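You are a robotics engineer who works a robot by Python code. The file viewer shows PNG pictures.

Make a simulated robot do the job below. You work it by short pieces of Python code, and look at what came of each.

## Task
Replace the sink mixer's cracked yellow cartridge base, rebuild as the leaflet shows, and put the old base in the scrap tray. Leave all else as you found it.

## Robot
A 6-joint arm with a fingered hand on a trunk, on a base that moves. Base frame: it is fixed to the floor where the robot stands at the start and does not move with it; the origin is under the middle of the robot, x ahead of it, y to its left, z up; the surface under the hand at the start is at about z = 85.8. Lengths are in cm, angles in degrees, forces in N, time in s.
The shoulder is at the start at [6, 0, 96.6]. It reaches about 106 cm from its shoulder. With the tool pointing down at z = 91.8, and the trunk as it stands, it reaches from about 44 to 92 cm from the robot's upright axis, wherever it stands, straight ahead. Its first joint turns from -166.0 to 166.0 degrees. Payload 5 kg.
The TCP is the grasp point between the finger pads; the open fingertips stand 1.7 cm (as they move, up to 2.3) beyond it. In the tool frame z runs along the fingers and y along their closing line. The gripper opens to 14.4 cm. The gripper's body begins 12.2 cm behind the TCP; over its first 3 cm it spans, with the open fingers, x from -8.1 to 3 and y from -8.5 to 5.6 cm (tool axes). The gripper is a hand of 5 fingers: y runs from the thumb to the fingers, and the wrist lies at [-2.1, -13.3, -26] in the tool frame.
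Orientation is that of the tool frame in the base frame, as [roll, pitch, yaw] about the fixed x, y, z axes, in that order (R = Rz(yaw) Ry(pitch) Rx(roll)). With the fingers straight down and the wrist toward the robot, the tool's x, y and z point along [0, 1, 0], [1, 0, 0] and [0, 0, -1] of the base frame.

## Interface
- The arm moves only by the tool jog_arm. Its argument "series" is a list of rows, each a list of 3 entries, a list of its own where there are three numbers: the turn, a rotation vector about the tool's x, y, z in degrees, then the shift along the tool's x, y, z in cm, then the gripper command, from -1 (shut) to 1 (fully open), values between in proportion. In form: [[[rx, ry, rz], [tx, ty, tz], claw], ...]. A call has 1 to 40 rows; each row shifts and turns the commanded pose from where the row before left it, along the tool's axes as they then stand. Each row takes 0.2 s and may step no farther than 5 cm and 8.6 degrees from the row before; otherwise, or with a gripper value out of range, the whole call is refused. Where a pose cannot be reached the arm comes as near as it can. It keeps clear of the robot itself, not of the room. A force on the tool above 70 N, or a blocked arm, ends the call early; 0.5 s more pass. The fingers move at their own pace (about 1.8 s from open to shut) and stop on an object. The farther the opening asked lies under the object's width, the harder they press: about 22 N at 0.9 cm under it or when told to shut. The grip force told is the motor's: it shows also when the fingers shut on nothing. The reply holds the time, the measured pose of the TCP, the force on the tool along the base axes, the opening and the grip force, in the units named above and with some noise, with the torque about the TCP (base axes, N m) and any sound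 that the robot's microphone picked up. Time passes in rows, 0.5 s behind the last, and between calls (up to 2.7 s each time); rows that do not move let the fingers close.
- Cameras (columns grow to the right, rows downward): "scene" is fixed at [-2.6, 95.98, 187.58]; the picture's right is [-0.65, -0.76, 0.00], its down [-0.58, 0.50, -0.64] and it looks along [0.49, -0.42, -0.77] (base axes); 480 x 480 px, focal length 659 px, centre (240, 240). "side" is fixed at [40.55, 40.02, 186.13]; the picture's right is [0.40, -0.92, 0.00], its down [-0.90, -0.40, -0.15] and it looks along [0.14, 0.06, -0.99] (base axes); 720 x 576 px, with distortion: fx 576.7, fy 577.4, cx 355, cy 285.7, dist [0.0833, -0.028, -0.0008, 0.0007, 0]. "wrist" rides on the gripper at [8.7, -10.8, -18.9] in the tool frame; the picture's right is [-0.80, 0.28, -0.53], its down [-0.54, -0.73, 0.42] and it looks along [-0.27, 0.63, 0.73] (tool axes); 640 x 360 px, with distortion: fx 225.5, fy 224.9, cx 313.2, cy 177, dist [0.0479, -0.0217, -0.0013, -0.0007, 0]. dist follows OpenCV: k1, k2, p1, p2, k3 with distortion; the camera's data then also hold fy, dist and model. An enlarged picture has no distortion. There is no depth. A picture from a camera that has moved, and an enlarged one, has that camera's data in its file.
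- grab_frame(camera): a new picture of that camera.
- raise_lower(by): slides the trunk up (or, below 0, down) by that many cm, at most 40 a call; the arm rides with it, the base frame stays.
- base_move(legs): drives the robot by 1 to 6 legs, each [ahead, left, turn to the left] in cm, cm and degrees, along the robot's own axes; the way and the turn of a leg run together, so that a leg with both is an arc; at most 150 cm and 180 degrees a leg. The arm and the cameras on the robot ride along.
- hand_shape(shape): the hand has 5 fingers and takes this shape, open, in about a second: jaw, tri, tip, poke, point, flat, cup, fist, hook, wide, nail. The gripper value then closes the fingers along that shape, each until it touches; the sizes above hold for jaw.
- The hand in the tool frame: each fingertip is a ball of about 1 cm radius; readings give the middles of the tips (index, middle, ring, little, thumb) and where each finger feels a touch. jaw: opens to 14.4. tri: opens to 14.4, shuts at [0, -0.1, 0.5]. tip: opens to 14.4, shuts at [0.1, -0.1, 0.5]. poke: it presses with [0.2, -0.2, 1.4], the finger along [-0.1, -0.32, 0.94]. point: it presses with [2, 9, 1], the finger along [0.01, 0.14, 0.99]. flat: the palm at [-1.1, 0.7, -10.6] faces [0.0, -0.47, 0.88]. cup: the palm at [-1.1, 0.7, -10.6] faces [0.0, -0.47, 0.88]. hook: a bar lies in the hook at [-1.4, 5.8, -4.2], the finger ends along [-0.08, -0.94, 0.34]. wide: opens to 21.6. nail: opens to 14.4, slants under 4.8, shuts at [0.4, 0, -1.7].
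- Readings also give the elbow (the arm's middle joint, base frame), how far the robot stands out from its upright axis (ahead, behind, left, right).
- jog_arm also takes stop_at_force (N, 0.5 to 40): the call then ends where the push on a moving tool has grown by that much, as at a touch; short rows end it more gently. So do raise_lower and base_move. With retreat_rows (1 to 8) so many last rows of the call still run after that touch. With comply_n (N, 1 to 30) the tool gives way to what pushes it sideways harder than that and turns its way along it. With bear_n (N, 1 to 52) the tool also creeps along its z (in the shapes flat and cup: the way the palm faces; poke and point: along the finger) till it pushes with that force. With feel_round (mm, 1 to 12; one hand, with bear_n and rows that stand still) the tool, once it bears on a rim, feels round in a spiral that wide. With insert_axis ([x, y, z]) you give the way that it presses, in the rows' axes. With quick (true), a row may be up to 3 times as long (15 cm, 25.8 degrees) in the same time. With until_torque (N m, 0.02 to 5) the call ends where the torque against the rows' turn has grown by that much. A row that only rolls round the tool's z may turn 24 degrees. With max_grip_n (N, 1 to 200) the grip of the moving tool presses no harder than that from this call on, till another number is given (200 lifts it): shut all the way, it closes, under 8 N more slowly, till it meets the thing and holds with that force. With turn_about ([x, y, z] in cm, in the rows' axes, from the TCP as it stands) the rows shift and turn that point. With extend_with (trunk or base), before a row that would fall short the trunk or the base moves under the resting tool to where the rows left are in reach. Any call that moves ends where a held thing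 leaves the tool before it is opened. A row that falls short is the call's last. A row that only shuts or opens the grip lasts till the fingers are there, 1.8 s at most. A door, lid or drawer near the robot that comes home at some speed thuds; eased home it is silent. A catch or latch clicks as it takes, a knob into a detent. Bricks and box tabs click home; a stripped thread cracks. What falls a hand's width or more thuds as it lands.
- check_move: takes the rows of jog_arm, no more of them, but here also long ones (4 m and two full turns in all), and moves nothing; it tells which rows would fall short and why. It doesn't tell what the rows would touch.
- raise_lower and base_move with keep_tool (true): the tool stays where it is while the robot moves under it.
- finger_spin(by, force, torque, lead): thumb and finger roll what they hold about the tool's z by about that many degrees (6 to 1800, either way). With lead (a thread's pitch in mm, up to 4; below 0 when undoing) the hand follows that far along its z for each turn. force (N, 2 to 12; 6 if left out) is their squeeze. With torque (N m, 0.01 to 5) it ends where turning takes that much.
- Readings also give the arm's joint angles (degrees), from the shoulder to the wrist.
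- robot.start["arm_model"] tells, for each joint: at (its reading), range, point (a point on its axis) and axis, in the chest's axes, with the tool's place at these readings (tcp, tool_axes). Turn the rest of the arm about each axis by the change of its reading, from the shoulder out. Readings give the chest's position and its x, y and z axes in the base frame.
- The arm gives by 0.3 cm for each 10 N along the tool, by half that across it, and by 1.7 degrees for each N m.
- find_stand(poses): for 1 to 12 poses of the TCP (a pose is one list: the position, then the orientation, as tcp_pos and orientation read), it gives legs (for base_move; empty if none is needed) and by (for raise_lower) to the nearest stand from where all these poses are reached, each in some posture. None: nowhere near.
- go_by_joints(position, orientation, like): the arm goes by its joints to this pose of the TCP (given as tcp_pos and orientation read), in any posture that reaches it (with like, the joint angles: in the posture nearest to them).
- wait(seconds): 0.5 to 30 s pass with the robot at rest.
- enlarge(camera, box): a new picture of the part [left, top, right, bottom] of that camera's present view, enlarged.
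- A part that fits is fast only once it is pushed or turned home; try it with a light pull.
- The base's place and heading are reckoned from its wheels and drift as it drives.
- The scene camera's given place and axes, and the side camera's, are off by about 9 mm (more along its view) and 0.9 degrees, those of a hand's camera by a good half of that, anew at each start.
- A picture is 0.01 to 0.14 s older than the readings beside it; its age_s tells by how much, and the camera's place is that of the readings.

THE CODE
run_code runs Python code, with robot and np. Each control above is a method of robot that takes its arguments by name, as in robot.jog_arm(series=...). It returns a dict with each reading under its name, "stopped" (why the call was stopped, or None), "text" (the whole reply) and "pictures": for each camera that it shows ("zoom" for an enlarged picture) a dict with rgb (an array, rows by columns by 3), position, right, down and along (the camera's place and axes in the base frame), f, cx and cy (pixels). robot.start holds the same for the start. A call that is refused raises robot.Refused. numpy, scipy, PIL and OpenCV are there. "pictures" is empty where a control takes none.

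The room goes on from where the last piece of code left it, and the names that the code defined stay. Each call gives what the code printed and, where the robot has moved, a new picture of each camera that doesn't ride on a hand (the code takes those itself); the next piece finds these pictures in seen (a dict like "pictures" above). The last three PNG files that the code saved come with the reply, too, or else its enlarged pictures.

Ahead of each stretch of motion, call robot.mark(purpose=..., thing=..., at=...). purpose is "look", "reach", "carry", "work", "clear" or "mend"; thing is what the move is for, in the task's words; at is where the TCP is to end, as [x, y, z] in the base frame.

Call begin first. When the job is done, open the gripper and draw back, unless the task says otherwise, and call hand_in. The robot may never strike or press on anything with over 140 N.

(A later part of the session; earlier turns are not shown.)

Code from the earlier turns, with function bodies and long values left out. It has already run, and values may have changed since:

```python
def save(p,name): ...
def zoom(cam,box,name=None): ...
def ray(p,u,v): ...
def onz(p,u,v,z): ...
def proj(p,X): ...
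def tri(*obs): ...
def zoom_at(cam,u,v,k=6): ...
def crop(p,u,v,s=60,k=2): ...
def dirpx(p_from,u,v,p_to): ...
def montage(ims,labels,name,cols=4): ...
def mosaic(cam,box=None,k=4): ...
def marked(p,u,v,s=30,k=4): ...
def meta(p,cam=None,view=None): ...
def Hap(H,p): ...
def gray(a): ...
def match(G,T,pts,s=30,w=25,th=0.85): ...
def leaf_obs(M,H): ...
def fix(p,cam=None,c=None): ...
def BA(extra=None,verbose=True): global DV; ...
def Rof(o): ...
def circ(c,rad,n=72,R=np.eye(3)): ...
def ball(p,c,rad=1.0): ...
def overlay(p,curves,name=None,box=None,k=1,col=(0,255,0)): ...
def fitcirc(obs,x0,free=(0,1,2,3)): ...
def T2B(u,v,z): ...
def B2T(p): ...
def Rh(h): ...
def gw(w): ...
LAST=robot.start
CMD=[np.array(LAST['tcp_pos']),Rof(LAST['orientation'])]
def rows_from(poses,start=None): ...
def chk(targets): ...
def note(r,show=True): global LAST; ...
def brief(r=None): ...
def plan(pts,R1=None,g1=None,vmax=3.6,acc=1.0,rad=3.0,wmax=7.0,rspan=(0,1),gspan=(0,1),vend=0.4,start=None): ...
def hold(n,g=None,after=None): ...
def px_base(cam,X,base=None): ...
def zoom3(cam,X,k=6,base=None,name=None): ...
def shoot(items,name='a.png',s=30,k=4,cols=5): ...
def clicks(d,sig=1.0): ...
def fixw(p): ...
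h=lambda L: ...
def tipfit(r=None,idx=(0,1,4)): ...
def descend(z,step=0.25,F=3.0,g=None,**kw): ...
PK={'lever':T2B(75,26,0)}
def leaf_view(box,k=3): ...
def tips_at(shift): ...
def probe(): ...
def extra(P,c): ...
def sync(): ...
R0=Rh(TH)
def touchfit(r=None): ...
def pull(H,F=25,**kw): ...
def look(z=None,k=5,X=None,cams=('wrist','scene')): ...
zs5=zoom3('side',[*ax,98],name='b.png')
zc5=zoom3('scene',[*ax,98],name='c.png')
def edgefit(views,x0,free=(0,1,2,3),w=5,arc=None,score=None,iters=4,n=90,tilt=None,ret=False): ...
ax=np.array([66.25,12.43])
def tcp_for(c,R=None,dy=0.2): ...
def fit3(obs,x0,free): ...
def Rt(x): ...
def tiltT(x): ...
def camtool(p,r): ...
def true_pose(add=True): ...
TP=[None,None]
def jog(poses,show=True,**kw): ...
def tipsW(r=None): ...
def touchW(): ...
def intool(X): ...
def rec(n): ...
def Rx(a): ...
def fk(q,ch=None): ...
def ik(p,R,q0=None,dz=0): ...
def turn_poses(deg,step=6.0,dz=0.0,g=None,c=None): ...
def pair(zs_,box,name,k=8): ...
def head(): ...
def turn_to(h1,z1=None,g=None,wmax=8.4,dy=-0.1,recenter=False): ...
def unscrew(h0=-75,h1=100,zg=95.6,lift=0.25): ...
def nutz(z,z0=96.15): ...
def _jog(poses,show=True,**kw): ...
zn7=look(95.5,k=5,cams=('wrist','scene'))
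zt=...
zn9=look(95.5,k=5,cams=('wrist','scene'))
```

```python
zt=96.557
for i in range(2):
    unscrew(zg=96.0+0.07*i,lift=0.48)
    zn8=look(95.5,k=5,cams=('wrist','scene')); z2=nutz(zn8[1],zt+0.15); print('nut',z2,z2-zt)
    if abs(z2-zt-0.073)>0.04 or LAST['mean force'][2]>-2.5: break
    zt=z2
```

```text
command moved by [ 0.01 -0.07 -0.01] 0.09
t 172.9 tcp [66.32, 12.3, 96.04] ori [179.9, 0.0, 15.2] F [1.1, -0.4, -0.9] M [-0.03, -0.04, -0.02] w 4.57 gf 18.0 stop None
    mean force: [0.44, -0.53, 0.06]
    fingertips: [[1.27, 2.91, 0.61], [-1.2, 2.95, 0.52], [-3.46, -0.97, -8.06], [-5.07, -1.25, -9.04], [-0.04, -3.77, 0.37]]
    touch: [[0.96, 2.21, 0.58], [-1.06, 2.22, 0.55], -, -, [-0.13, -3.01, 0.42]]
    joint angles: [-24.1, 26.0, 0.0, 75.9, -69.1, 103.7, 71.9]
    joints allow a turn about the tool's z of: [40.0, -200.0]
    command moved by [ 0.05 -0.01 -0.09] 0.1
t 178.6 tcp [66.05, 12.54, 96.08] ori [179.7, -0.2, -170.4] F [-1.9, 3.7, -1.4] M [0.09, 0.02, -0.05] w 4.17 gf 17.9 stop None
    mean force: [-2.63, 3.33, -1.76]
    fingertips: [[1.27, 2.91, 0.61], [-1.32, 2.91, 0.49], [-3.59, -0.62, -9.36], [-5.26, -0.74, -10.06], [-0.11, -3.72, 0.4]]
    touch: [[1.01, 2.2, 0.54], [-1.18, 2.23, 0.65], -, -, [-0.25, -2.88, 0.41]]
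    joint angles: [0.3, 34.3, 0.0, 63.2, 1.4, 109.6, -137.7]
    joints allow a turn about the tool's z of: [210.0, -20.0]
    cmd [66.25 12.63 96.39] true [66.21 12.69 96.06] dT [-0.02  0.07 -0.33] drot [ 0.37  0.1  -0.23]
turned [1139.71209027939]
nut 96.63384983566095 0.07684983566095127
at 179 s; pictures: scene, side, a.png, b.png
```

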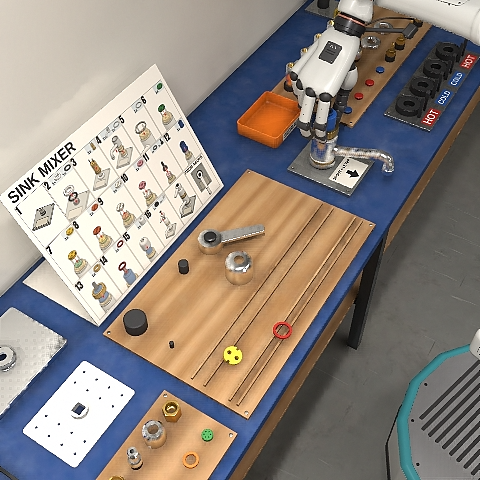

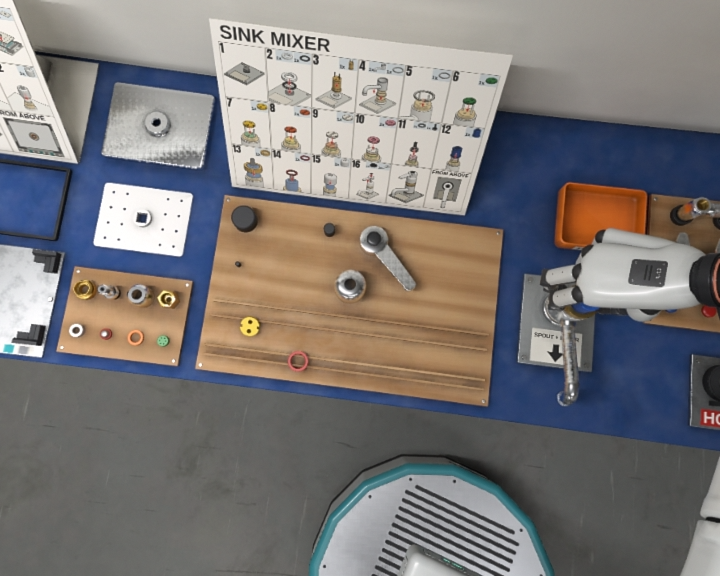

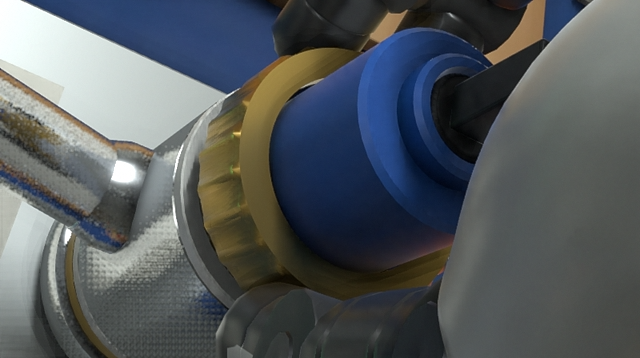

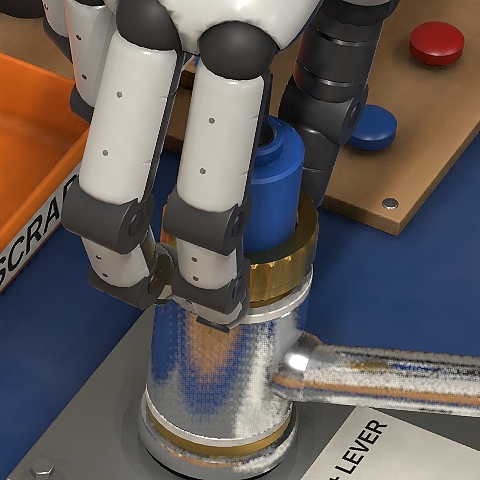

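```python
zt=96.634
for i in range(2):
    unscrew(zg=96.07+0.07*i,lift=0.6)
    zn8=look(95.5,k=5,cams=('wrist','scene')); z2=nutz(zn8[1],zt+0.15); print('nut',z2,z2-zt)
    if abs(z2-zt-0.073)>0.03 or LAST['mean force'][2]>-1.3: break
    zt=z2
```

```text
command moved by [-0.04 -0.01  0.14] 0.09
t 187.5 tcp [66.14, 12.3, 96.39] ori [179.7, 0.0, 15.1] F [-0.7, -1.1, 0.2] M [-0.03, -0.04, 0.02] w 4.78 gf 13.3 stop None
    mean force: [0.27, -0.13, 0.28]
    fingertips: [[1.19, 3.22, 0.61], [-1.31, 3.05, 0.62], [-3.37, -0.96, -7.88], [-5.19, -1.12, -8.78], [0.06, -4.07, 0.37]]
    touch: [-, [-1.14, 2.16, 0.54], -, -, [0.04, -2.94, 0.45]]
    joint angles: [-24.3, 25.7, 0.0, 76.0, -69.5, 104.2, 71.6]
    joints allow a turn about the tool's z of: [40.0, -200.0]
    command moved by [-0.02 -0.03 -0.02] 0.1
t 193.0 tcp [66.5, 12.69, 96.42] ori [179.8, 0.3, -169.9] F [2.4, 6.3, -3.5] M [0.13, -0.04, -0.04] w 4.14 gf 17.9 stop None
    mean force: [2.7, 5.71, -3.26]
    fingertips: [[1.35, 3.06, 0.58], [-1.31, 3.05, 0.62], [-3.54, -0.65, -9.32], [-5.3, -0.78, -10.03], [-0.08, -3.72, 0.41]]
    touch: [[1.2, 2.37, 0.54], [-1.08, 2.31, 0.54], -, -, [0.14, -2.96, 0.44]]
    joint angles: [0.3, 34.5, 0.0, 62.2, 1.0, 110.2, -138.3]
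    joints allow a turn about the tool's z of: [210.0, -20.0]
    cmd [66.25 12.53 96.65] true [66.64 12.65 96.39] dT [ 0.41  0.   -0.26] drot [ 0.17 -0.29  0.14]
turned [1314.6167497284255]
nut 96.70370616786299 0.06970616786298933
    command moved by [ 0.06 -0.01  0.01] 0.09
t 202.0 tcp [66.4, 12.36, 96.08] ori [179.9, 0.2, 15.2] F [0.5, -0.4, 0.0] M [-0.04, -0.02, -0.03] w 4.71 gf 17.8 stop None
    mean force: [0.02, -0.31, 0.14]
    fingertips: [[1.25, 3.11, 0.61], [-1.29, 3.09, 0.58], [-3.51, -1.04, -7.91], [-5.17, -1.06, -8.79], [0.05, -3.76, 0.41]]
    touch: [[1.1, 2.29, 0.57], [-0.88, 2.29, 0.51], -, -, [0.16, -2.91, 0.41]]
    joint angles: [-24.2, 25.8, 0.0, 75.9, -69.3, 103.9, 71.6]
    joints allow a turn about the tool's z of: [40.0, -200.0]
    command moved by [-0.04 -0.06 -0.11] 0.1
t 207.5 tcp [66.13, 12.45, 96.52] ori [179.6, 0.0, -169.8] F [1.3, 1.0, -0.1] M [-0.01, 0.0, 0.0] w 4.4 gf 17.9 stop None
    mean force: [0.57, 1.86, -0.59]
    fingertips: [[1.18, 3.15, 0.57], [-1.26, 3.02, 0.47], [-3.57, -0.54, -9.32], [-5.12, -0.79, -10.06], [0.0, -3.7, 0.41]]
    touch: [[1.05, 2.38, 0.62], [-1.05, 2.22, 0.52], -, -, [0.15, -2.92, 0.38]]
    joint angles: [0.4, 34.3, 0.0, 62.5, 0.8, 110.6, -138.4]
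    joints allow a turn about the tool's z of: [210.0, -20.0]
    cmd [66.17 12.48 96.63] true [66.25 12.59 96.55] dT [ 0.11  0.08 -0.08] drot [ 0.35 -0.15  0.23]
turned [1489.5193936727028]
nut 96.95722285210829 0.25351668424529805
at 208 s; pictures: scene, side, a.png, b.png
```

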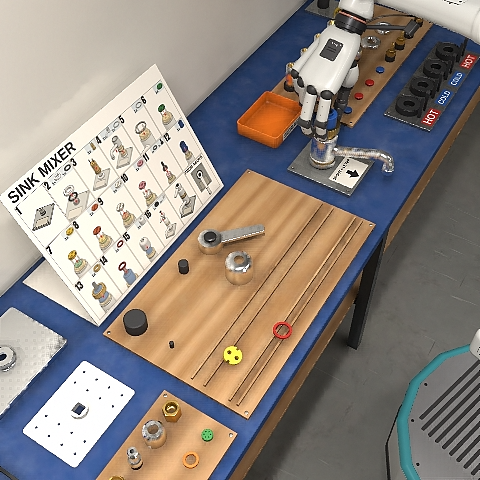

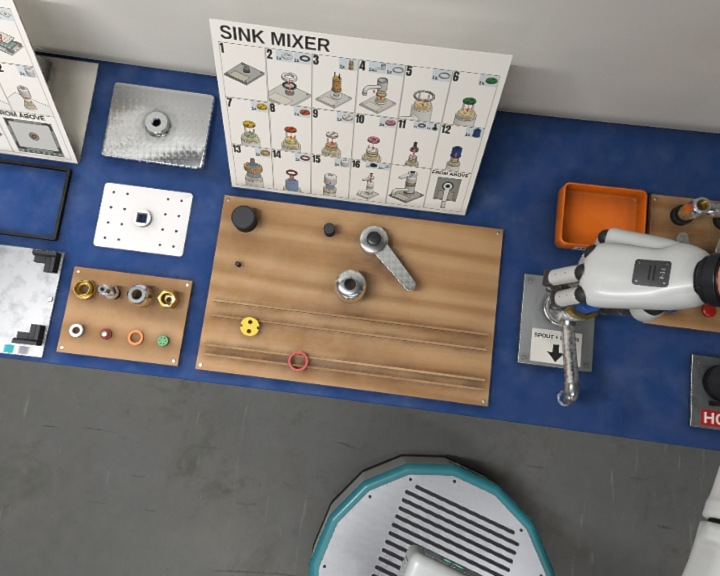

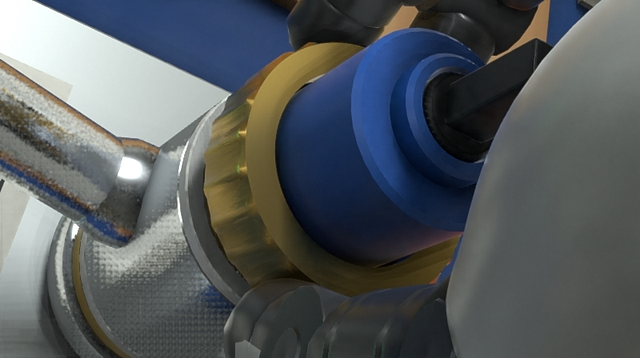

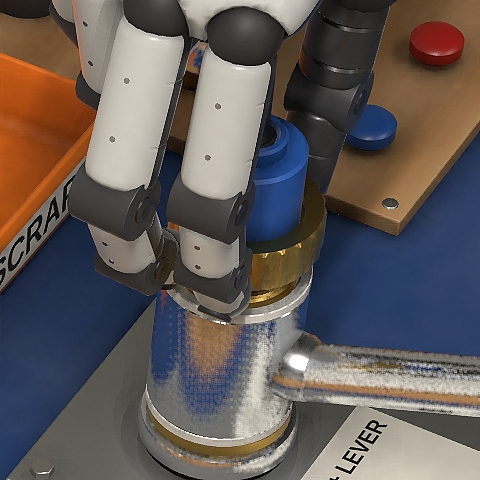

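```python
rec('nut_free')
robot.mark(purpose='carry',thing='brass nut',at=[*ax,105.6])
c=CMD[0]+[0.03,0.08,0]
jog([(c+[0,0,d],CMD[1],-1) for d in (0.2,0.5,0.9,1.4,1.9)],stop_at_force=6)
z_=look(97.5,k=5,cams=('wrist','scene','side'))
```

```text
t 209.1 tcp [66.12, 12.52, 98.52] ori [179.6, 0.0, -169.9] F [0.5, 0.6, -1.2] M [-0.01, -0.02, 0.01] w 4.36 gf 18.3 stop None
    fingertips: [[1.18, 3.15, 0.57], [-1.26, 3.02, 0.47], [-3.57, -0.54, -9.32], [-5.12, -0.79, -10.06], [0.0, -3.7, 0.41]]
    touch: [[1.16, 2.27, 0.55], [-0.95, 2.36, 0.6], -, -, [0.14, -2.97, 0.42]]
    joint angles: [0.4, 34.4, 0.0, 59.6, -0.8, 113.8, -138.3]
    joints allow a turn about the tool's z of: [210.0, -20.0]
    cmd [66.19 12.56 98.53] true [66.22 12.52 98.6 ] dT [ 0.02 -0.05  0.07] drot [0.27 0.   0.16]
at 209 s; pictures: scene, side, a.png, b.png, c.png
```

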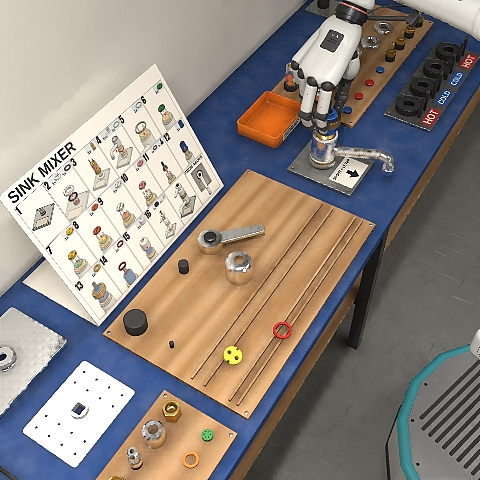

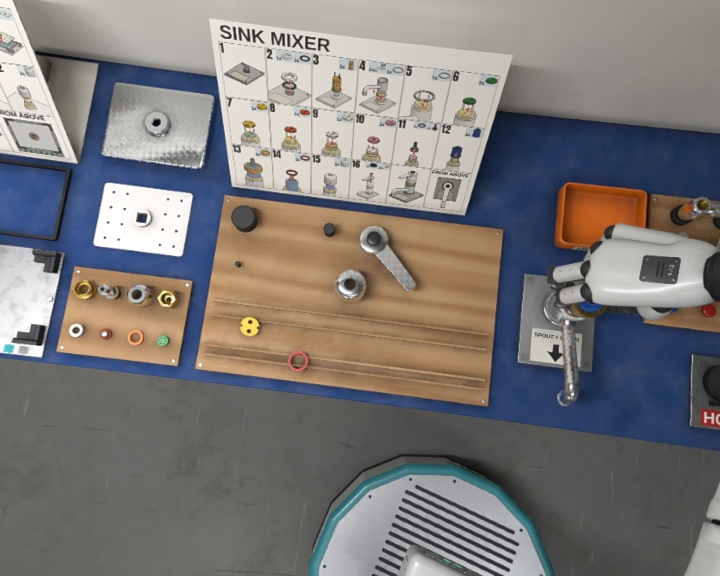

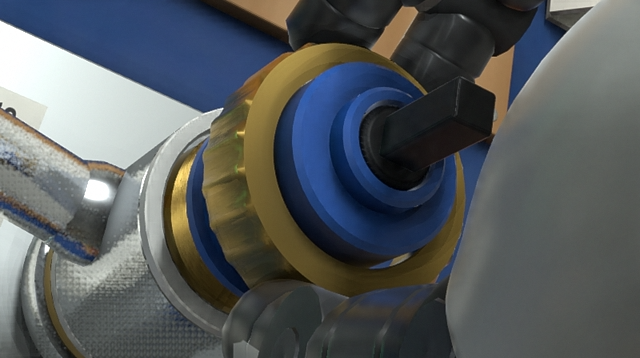

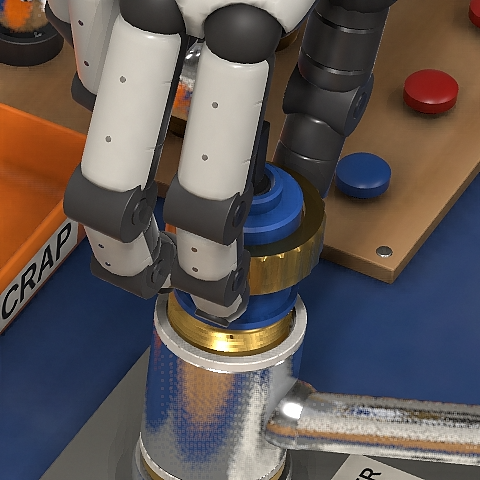

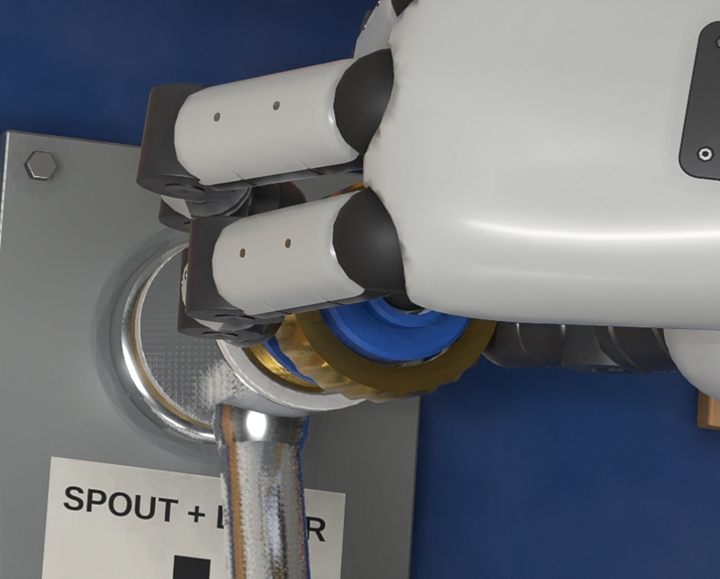

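```python
jog([(CMD[0]+[0,0,d],CMD[1],-1) for d in (0.5,1.0,1.5,2.0,2.5,3.0)],stop_at_force=6,show=False); print(LAST['stopped'],LAST['ft_force'])
assert not LAST['stopped']
PK['nut']=T2B(59.7,10,0); t=tcp_for(PK['nut'],dy=-0.2)
robot.mark(purpose='carry',thing='brass nut',at=[t[0],t[1],87.7])
p_=plan([[CMD[0][0],CMD[0][1],106.8],T2B(62,5,106),t+[0,0,99],t+[0,0,88.6]],R0,rad=[2,5,5],acc=0.8,rspan=(0.08,0.75))
print(len(p_),robot.check_move(series=rows_from(p_))['text'].split('\n')[0]); jog(p_)
descend(87.2,step=0.15,F=2.5); rec('nut_place')
z_=look(X=TP[0]-[0,0,.5],k=4,cams=('wrist',)); zs6=zoom3('side',[*ax,98],name='b.png'); zc6=zoom3('scene',[*ax,98],name='c.png')
```

```text
None [-0.6, 0.1, -1.4]
24 every row is in reach
t 216.0 tcp [54.27, 26.84, 88.63] ori [-179.9, -0.1, 106.9] F [-0.7, -0.1, -0.8] M [-0.01, -0.03, 0.03] w 4.37 gf 17.9 stop None
    fingertips: [[1.2, 3.0, 0.68], [-1.32, 2.92, 0.45], [-3.57, -0.54, -9.32], [-5.12, -0.79, -10.06], [0.0, -3.7, 0.41]]
    touch: [[1.01, 2.31, 0.58], [-0.93, 2.17, 0.45], -, -, [0.12, -2.89, 0.45]]
    joint angles: [-29.7, 0.6, 0.0, 119.6, -25.5, 28.6, 19.8]
    joints allow a turn about the tool's z of: [210.0, 0.0]
    cmd [54.54 26.69 88.61] true [54.44 26.7  88.57] dT [-0.1   0.03 -0.03] drot [0.12 0.06 0.33]
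    command moved by [-0.03  0.    0.47] 0.01
t 218.2 tcp [54.55, 26.74, 87.82] ori [-179.9, -0.1, 106.9] F [0.2, -0.5, -0.7] M [0.0, -0.03, 0.0] w 4.44 gf 17.9 stop stopped in row 9: the force on the tool changed by as much as was asked; the commanded pose now lies on the row's line, as far along as the tool got
    fingertips: [[1.22, 2.97, 0.5], [-1.32, 2.92, 0.45], [-3.57, -0.54, -9.32], [-5.12, -0.79, -10.06], [-0.12, -3.76, 0.46]]
    touch: [[1.08, 2.27, 0.48], [-1.0, 2.24, 0.51], -, -, [0.1, -3.05, 0.4]]
    joint angles: [-29.6, 1.3, 0.0, 120.0, -26.0, 27.2, 21.0]
    joints allow a turn about the tool's z of: [210.0, 0.0]
    stopped in row 9: the force on the tool changed by as much as was asked; the commanded pose now lies on the row's line, as far along as the tool got
    cmd [54.51 26.69 87.67] true [54.56 26.71 87.76] dT [0.05 0.   0.1 ] drot [0.06 0.12 0.38]
at 218 s; pictures: scene, side, a.png, b.png, c.png
```

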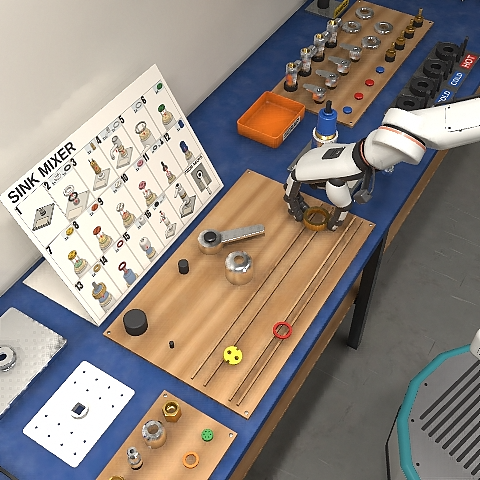

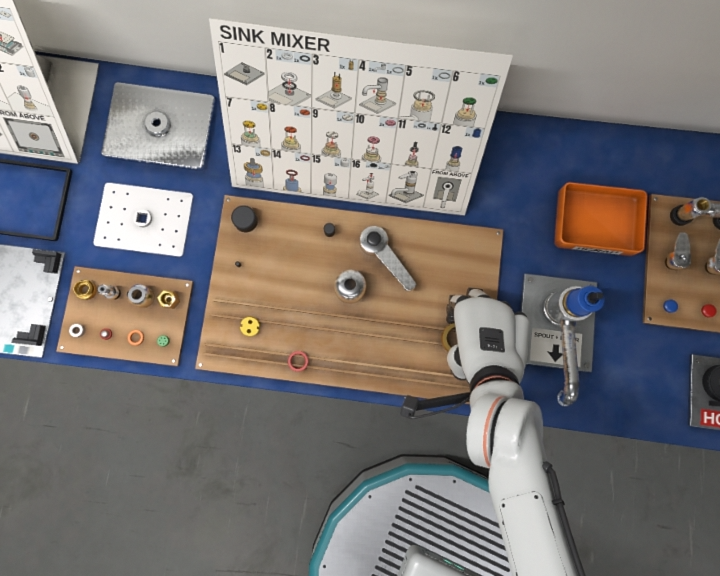

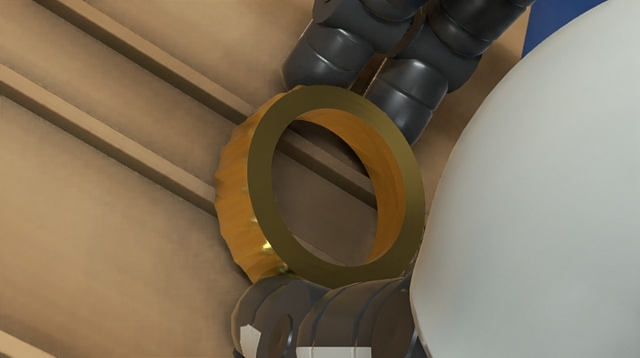

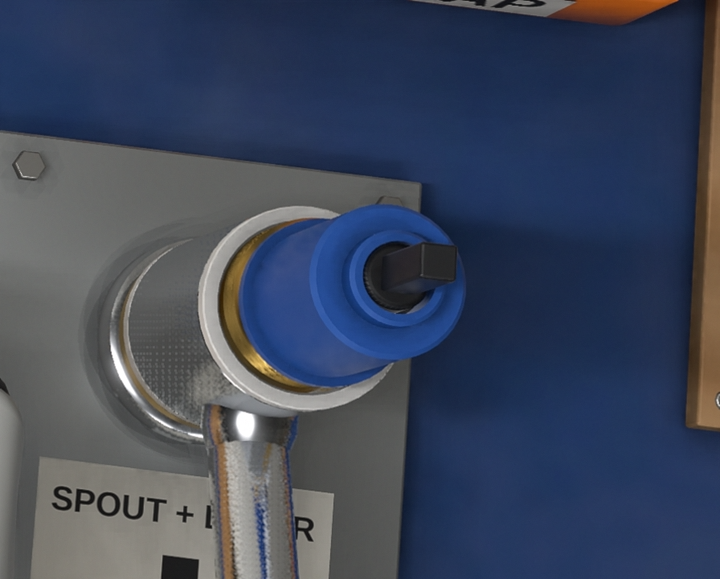

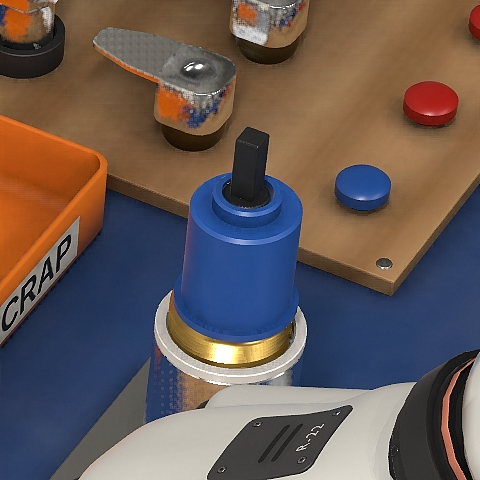

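```python
ps6,pc6=fix(zs6),fix(zc6)
xh,e=edgefit([(ps6,[(250,400)]),(pc6,[(-100,60)])],[ax[0]-.1,ax[1]-.08,99.55,1.95],free=(0,1,2),w=5); print('housing top',xh,e)
xh0,e=edgefit([(fix(zs5),[(60,200)]),(fix(zc5),[(60,220)])],[*ax,99.55,1.95],free=(0,1,2),w=4); print('housing before',xh0,e)
xh1,e=edgefit([(ps6,[(60,200)]),(pc6,[(60,220)])],[ax[0]-.1,ax[1]-.08,99.55,1.95],free=(0,1,2),w=4); print('housing now',xh1,e)
print('stem',tri((ps6,438,262),(pc6,252,137)),tri((fix(zs5),437,260),(fix(zc5),251,137)))
print('flange',fitcirc([(ps6,[(239,300),(320,387),(262,358)]),(pc6,[(174,300),(299,303),(235,343)])],[ax[0]-.1,ax[1]-.08,95.2,2.15],(2,3)))
print('white ring top',fitcirc([(ps6,[(203,308),(305,408),(300,206)]),(pc6,[(154,325),(307,328),(230,378)])],[*ax,94.3,2.7]))
xw,e=edgefit([(ps6,[(30,230)]),(pc6,[(40,240)])],[*ax,94.3,2.72],free=(0,1,2,3),w=3); print(xw,e)
overlay(pc6,[circ(xh1[:3],xh1[3]),circ(xw[:3],xw[3]),circ([*ax,95.2],2.2)],'a.png',k=2);overlay(ps6,[circ(xh1[:3],xh1[3]),circ(xw[:3],xw[3]),circ([*ax,95.2],2.2)],'b.png',k=2);
```

```text
housing top [66.2  12.36 99.52  1.95  0.    0.  ] 0.23
housing before [66.35 12.42 99.52  1.95  0.    0.  ] 0.08
housing now [66.21 12.35 99.52  1.95  0.    0.  ] 0.21
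stem (array([ 66.25,  12.39, 102.57]), [0.01, 0.01]) (array([ 66.27,  12.42, 102.58]), [0.0, 0.0])
flange (array([66.15, 12.35, 95.34,  2.17]), 0.032)
white ring top (array([66.3 , 12.33, 94.05,  2.7 ]), 0.015)
[66.21 12.42 94.26  2.7   0.    0.  ] 0.47
at 218 s; pictures: a.png, b.png
```

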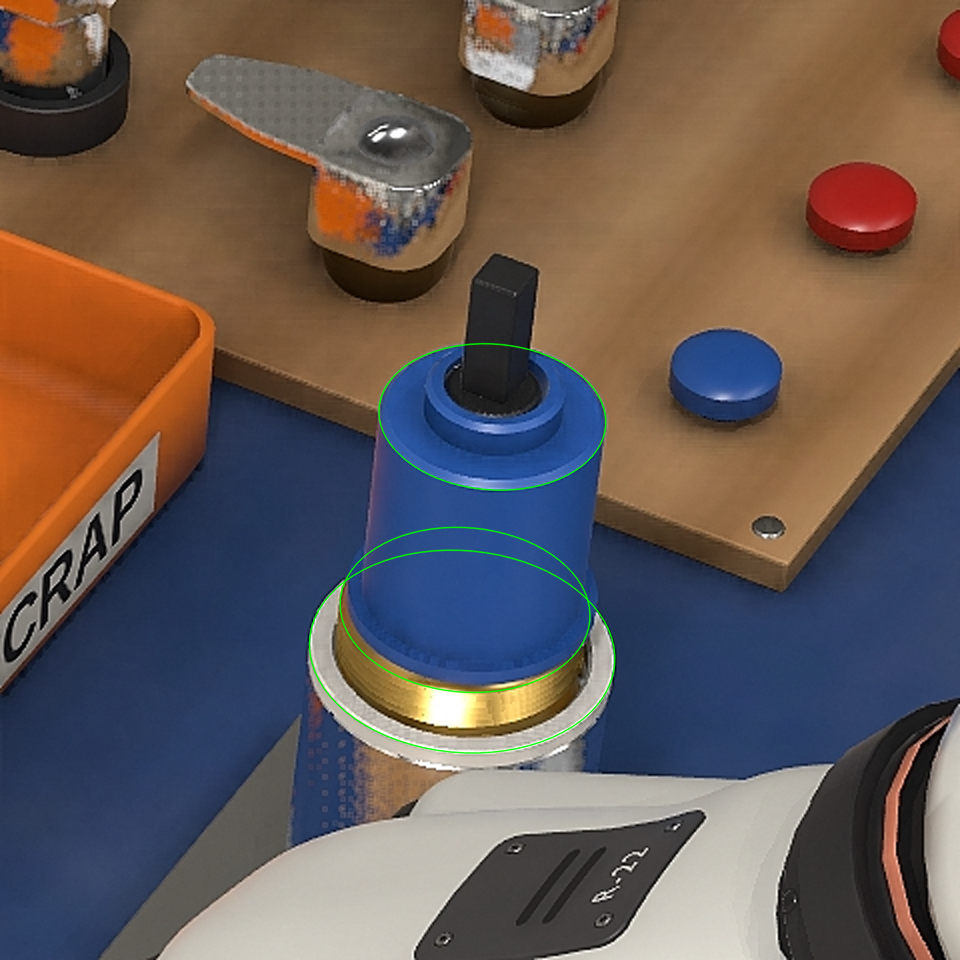

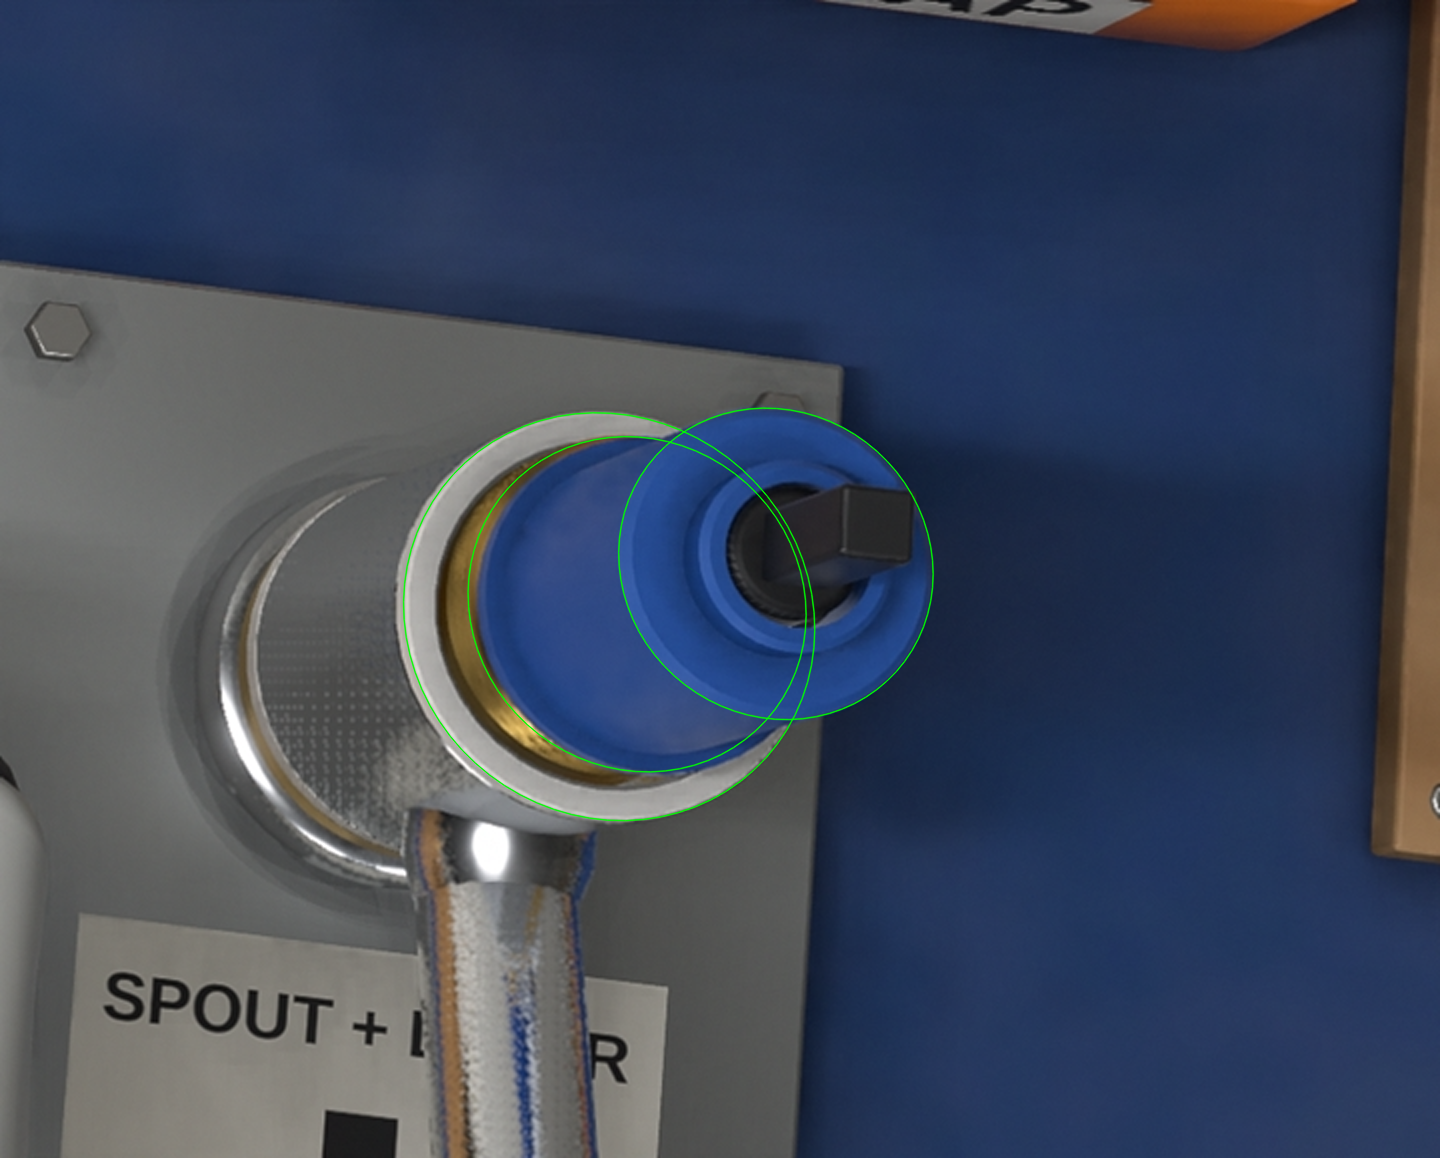

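```python
ax=np.array([66.27,12.40])
robot.mark(purpose='clear',thing='brass nut',at=(CMD[0]+[0,0,5]).tolist())
jog(hold(1,gw(6.8)),show=False)
t=tcp_for([66.25,12.39,98.6],dy=0.1)
robot.mark(purpose='reach',thing='blue housing',at=t.tolist())
p_=plan([CMD[0]+[0,0,12],T2B(64,3,106.5),[t[0],t[1],106.3],t],R0,gw(5.6),rad=[5,4,2.5],gspan=(0.3,0.8),acc=0.8,vend=0.3)
jog(p_)
jog(hold(3,-1),max_grip_n=10); print(touchW()); rec('housing_pick')
z_=look(98.5,k=5,cams=('wrist','scene','side'))
def housing_c(z_,z0):
    return edgefit([(fix(z_[2]),[(60,160)]),(fix(z_[1]),[(70,190)])],[*ax,z0,1.95],free=(0,1,2),w=4)
print(housing_c(z_,99.52))
```

```text
t 223.9 tcp [66.05, 12.41, 98.87] ori [-180.0, 0.2, 106.5] F [0.3, 0.7, 0.5] M [-0.01, -0.02, -0.01] w 5.68 gf 0.1 stop None
    fingertips: [[1.2, 3.79, 0.57], [-1.18, 3.79, 0.49], [-3.49, -1.04, -7.85], [-5.14, -1.23, -8.84], [-0.08, -4.0, 0.49]]
    joint angles: [-7.7, 6.0, 0.0, 98.4, -3.6, 45.7, -25.5]
    joints allow a turn about the tool's z of: [130.0, -100.0]
    cmd [66.16 12.37 98.62] true [66.05 12.31 98.72] dT [-0.12 -0.02  0.1 ] drot [-0.13  0.09 -0.09]
t 225.8 tcp [66.07, 12.44, 98.88] ori [-180.0, 0.2, 106.5] F [0.2, 1.1, 0.0] M [0.03, -0.04, -0.02] w 3.06 gf 7.1 stop None
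    mean force: [0.32, 0.38, 0.22]
    fingertips: [[1.26, 2.5, 0.62], [-1.32, 2.47, 0.54], [-3.51, -1.01, -8.6], [-5.03, -1.04, -9.45], [0.03, -2.72, 0.43]]
    touch: [[0.77, 1.91, 0.57], [-0.84, 1.7, 0.47], -, -, [-0.05, -1.8, 0.38]]
    joint angles: [-7.7, 6.0, 0.0, 98.4, -3.5, 45.6, -25.5]
    joints allow a turn about the tool's z of: [130.0, -100.0]
    cmd [66.17 12.37 98.64] true [66.08 12.34 98.73] dT [-0.1   0.01  0.09] drot [-0.1   0.04 -0.08]
[array([67.69, 13.62, 98.15]), array([67.95, 12.02, 98.26]), None, None, array([64.37, 11.78, 98.35])]
(array([66.24, 12.36, 99.55,  1.95,  0.  ,  0.  ]), 0.19)
at 226 s; pictures: scene, side, a.png, b.png, c.png
```

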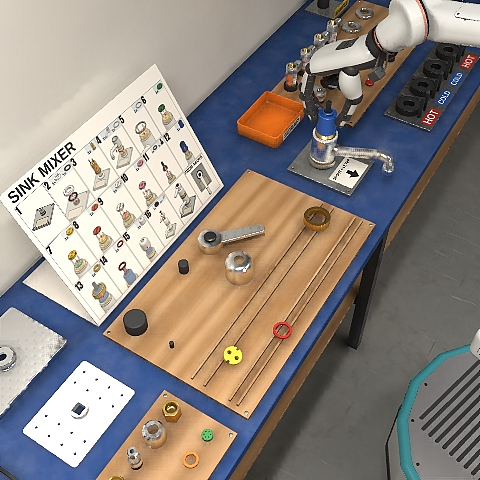

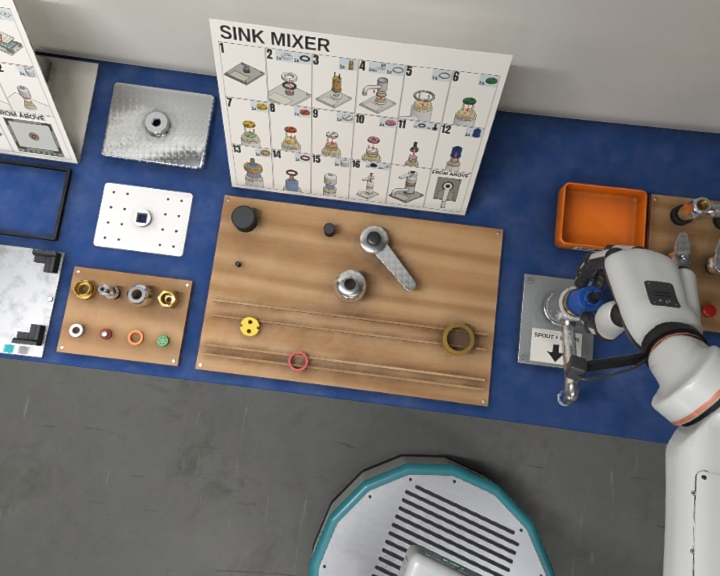

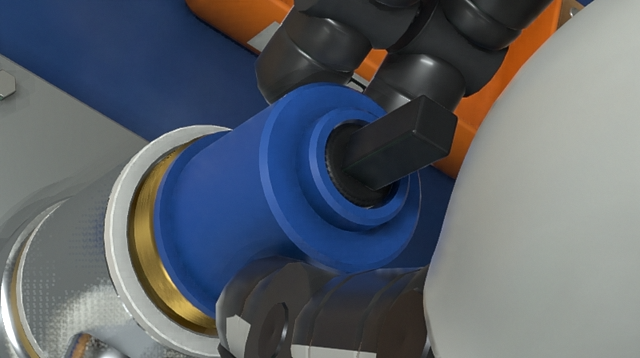

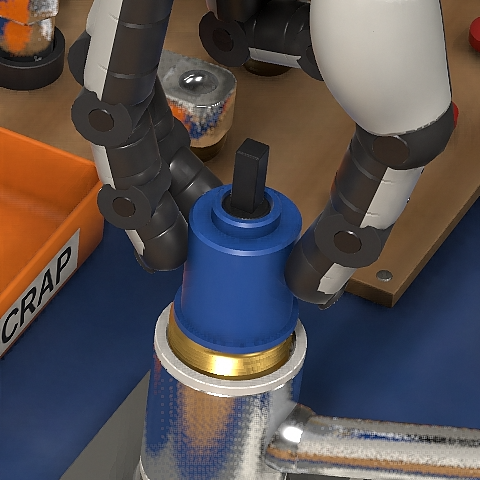

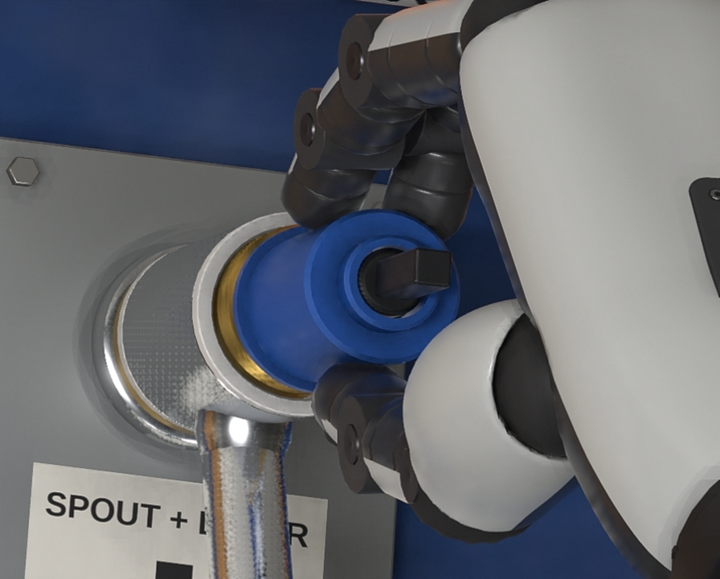

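```python
robot.mark(purpose='carry',thing='blue housing',at=[*ax,107.3])
pull(1.8,F=8)
z_=look(99,k=5,cams=('wrist','scene','side')); print(housing_c(z_,101.2))
```

```text
t 227.5 tcp [66.11, 12.23, 100.49] ori [-180.0, 0.2, 106.5] F [0.7, 1.5, -1.2] M [0.04, 0.0, -0.01] w 3.12 gf 9.7 stop None
    fingertips: [[1.26, 2.5, 0.62], [-1.36, 2.33, 0.53], [-3.57, -0.59, -9.33], [-5.27, -0.75, -10.07], [0.03, -2.72, 0.43]]
    touch: [[0.95, 1.92, 0.58], [-0.82, 1.75, 0.44], -, -, [0.0, -1.77, 0.41]]
    joint angles: [-7.7, 5.7, 0.0, 96.6, -4.6, 48.2, -25.8]
    joints allow a turn about the tool's z of: [120.0, -100.0]
    cmd [ 66.17  12.36 100.44] true [ 66.17  12.36 100.48] dT [ 0.   -0.    0.03] drot [-0.07  0.06 -0.05]
(array([ 66.28,  12.35, 101.12,   1.95,   0.  ,   0.  ]), 0.2)
at 228 s; pictures: scene, side, a.png, b.png, c.png
```

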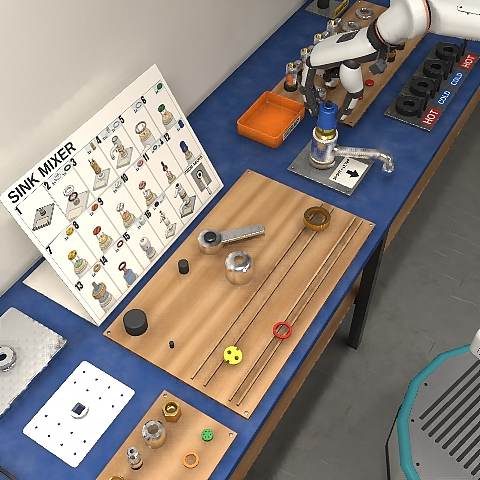

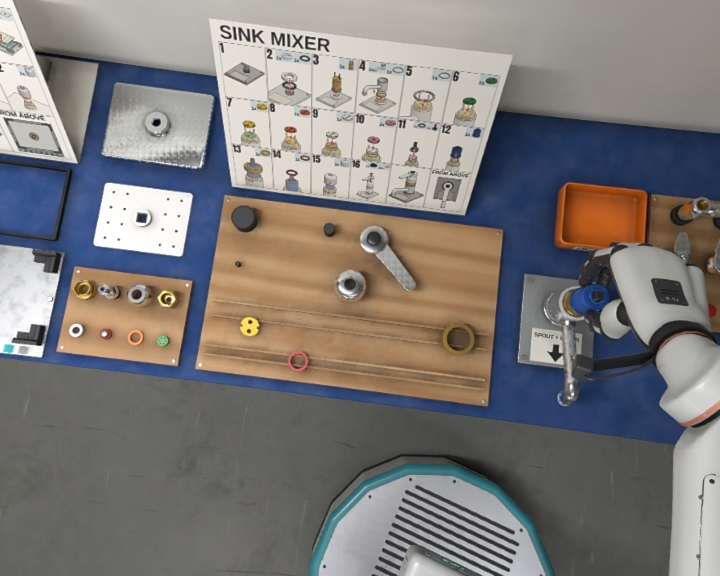

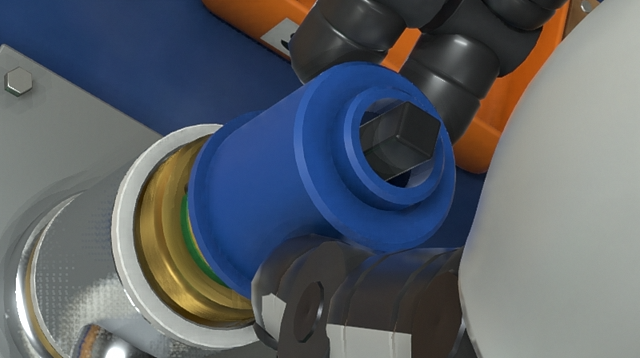

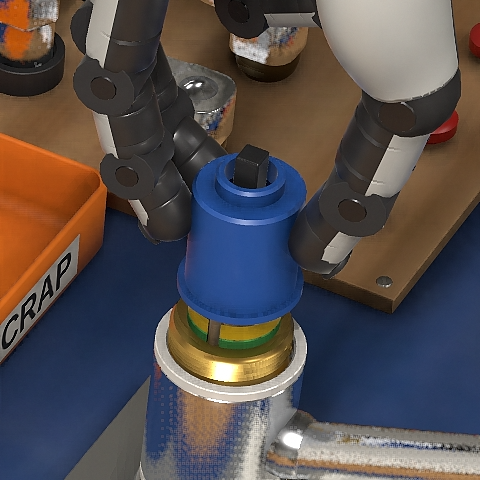

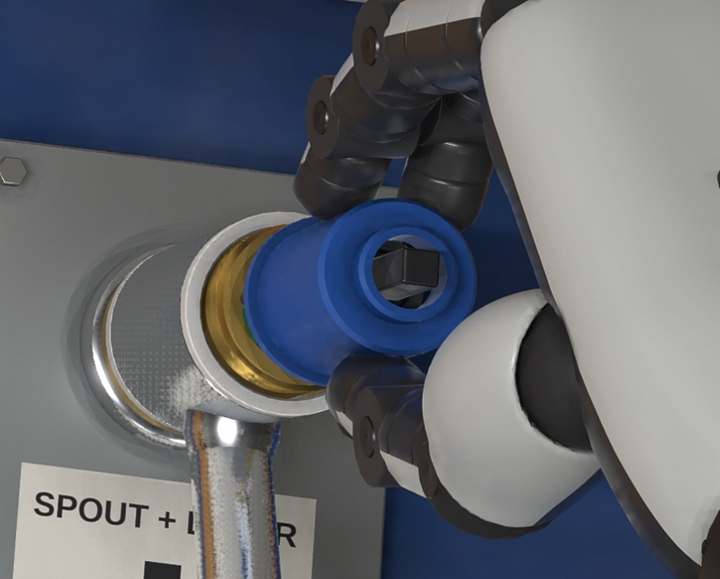

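```python
jog([(CMD[0]+[0,0.02,d],CMD[1],-1) for d in np.arange(0.5,3.6,0.5)],stop_at_force=5,show=False); print(LAST['stopped'],LAST['ft_force'])
assert not LAST['stopped']
PK['housing']=T2B(72,10,0); t=tcp_for(PK['housing'],dy=0.1)
robot.mark(purpose='carry',thing='blue housing',at=[t[0],t[1],89.55])
p_=plan([[CMD[0][0],CMD[0][1],108.6],T2B(70,5,108),t+[0,0,100],t+[0,0,90.4]],R0,rad=[1.3,5,5],acc=0.8)
jog(p_)
descend(89.1,step=0.15,F=2.5); rec('housing_place')
zs7=zoom3('side',[*ax,98],name='b.png'); zc7=zoom3('scene',[*ax,98],name='c.png')
```

```text
None [-0.7, -1.1, -0.7]
t 232.6 tcp [66.2, 30.19, 90.3] ori [-180.0, 0.1, 106.6] F [0.7, -0.1, -0.5] M [0.02, 0.01, -0.01] w 2.92 gf 10.3 stop None
    fingertips: [[1.28, 2.51, 0.62], [-1.36, 2.33, 0.53], [-3.57, -0.59, -9.33], [-5.27, -0.75, -10.07], [0.03, -2.72, 0.43]]
    touch: [[0.9, 1.82, 0.53], [-0.9, 1.7, 0.52], -, -, [-0.01, -1.83, 0.39]]
    joint angles: [-26.9, 17.6, 0.0, 95.7, -21.4, 35.8, 9.6]
    joints allow a turn about the tool's z of: [110.0, -110.0]
    cmd [66.05 30.12 90.4 ] true [66.13 30.11 90.35] dT [ 0.07 -0.03 -0.05] drot [-0.14  0.16 -0.08]
t 234.5 tcp [66.04, 30.21, 89.35] ori [-180.0, 0.1, 106.6] F [0.8, -0.5, 0.3] M [0.03, 0.0, -0.02] w 2.93 gf 10.4 stop None
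    fingertips: [[1.2, 2.5, 0.6], [-1.36, 2.33, 0.53], [-3.57, -0.59, -9.33], [-5.27, -0.75, -10.07], [0.03, -2.72, 0.43]]
    touch: [[0.78, 1.8, 0.6], [-0.91, 1.69, 0.5], -, -, [0.03, -1.74, 0.36]]
    joint angles: [-26.9, 18.1, 0.0, 96.6, -21.6, 34.1, 10.8]
    joints allow a turn about the tool's z of: [110.0, 0.0]
    cmd [66.05 30.12 89.11] true [66.14 30.15 89.31] dT [0.1  0.01 0.19] drot [-0.16  0.07 -0.03]
at 235 s; pictures: scene, side, b.png, c.png
```

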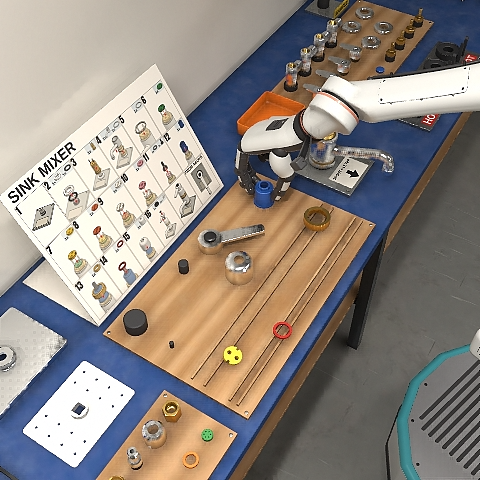

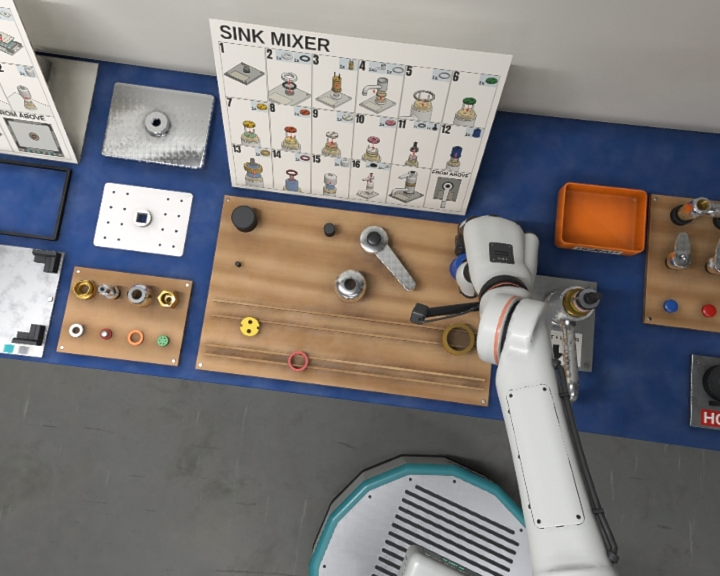

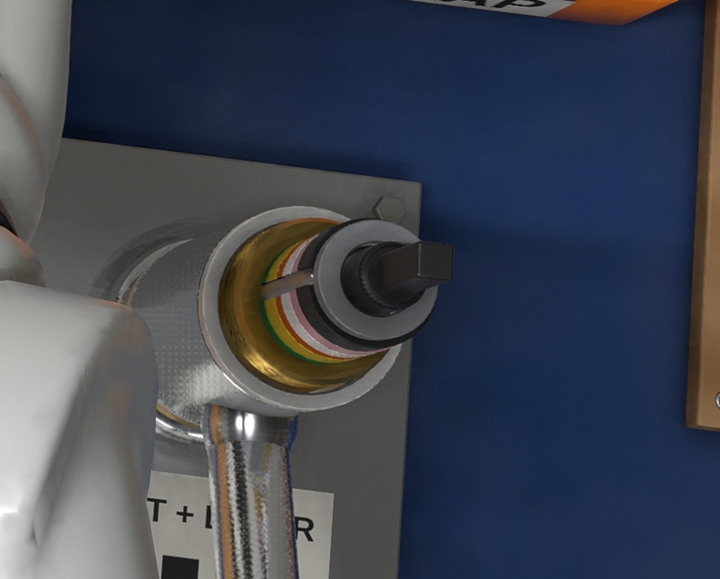

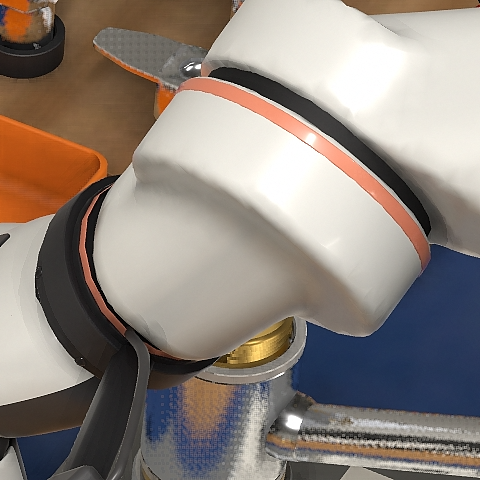

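```python
z_=look(X=TP[0]-[0,0,2],k=4,cams=('wrist','scene','side'))
c=TP[0]+TP[1]@[0,0.1,0]
x,e=edgefit([(fix(z_[0]),[(80,150),(330,360)]),(fix(z_[1]),[(90,190)])],[c[0],c[1],90.1,1.95],free=(0,1,2),w=6); print(x,e,'housing bottom if 4.42 below:',x[2]-4.42)
overlay(fix(z_[1]),[circ(x[:3],x[3]),circ([x[0],x[1],85.8],2.17)],'b.png',k=2);
```

```text
[66.2  30.11 89.91  1.95  0.    0.  ] 0.32 housing bottom if 4.42 below: 85.48788690411251
at 235 s; pictures: a.png, c.png, b.png
```

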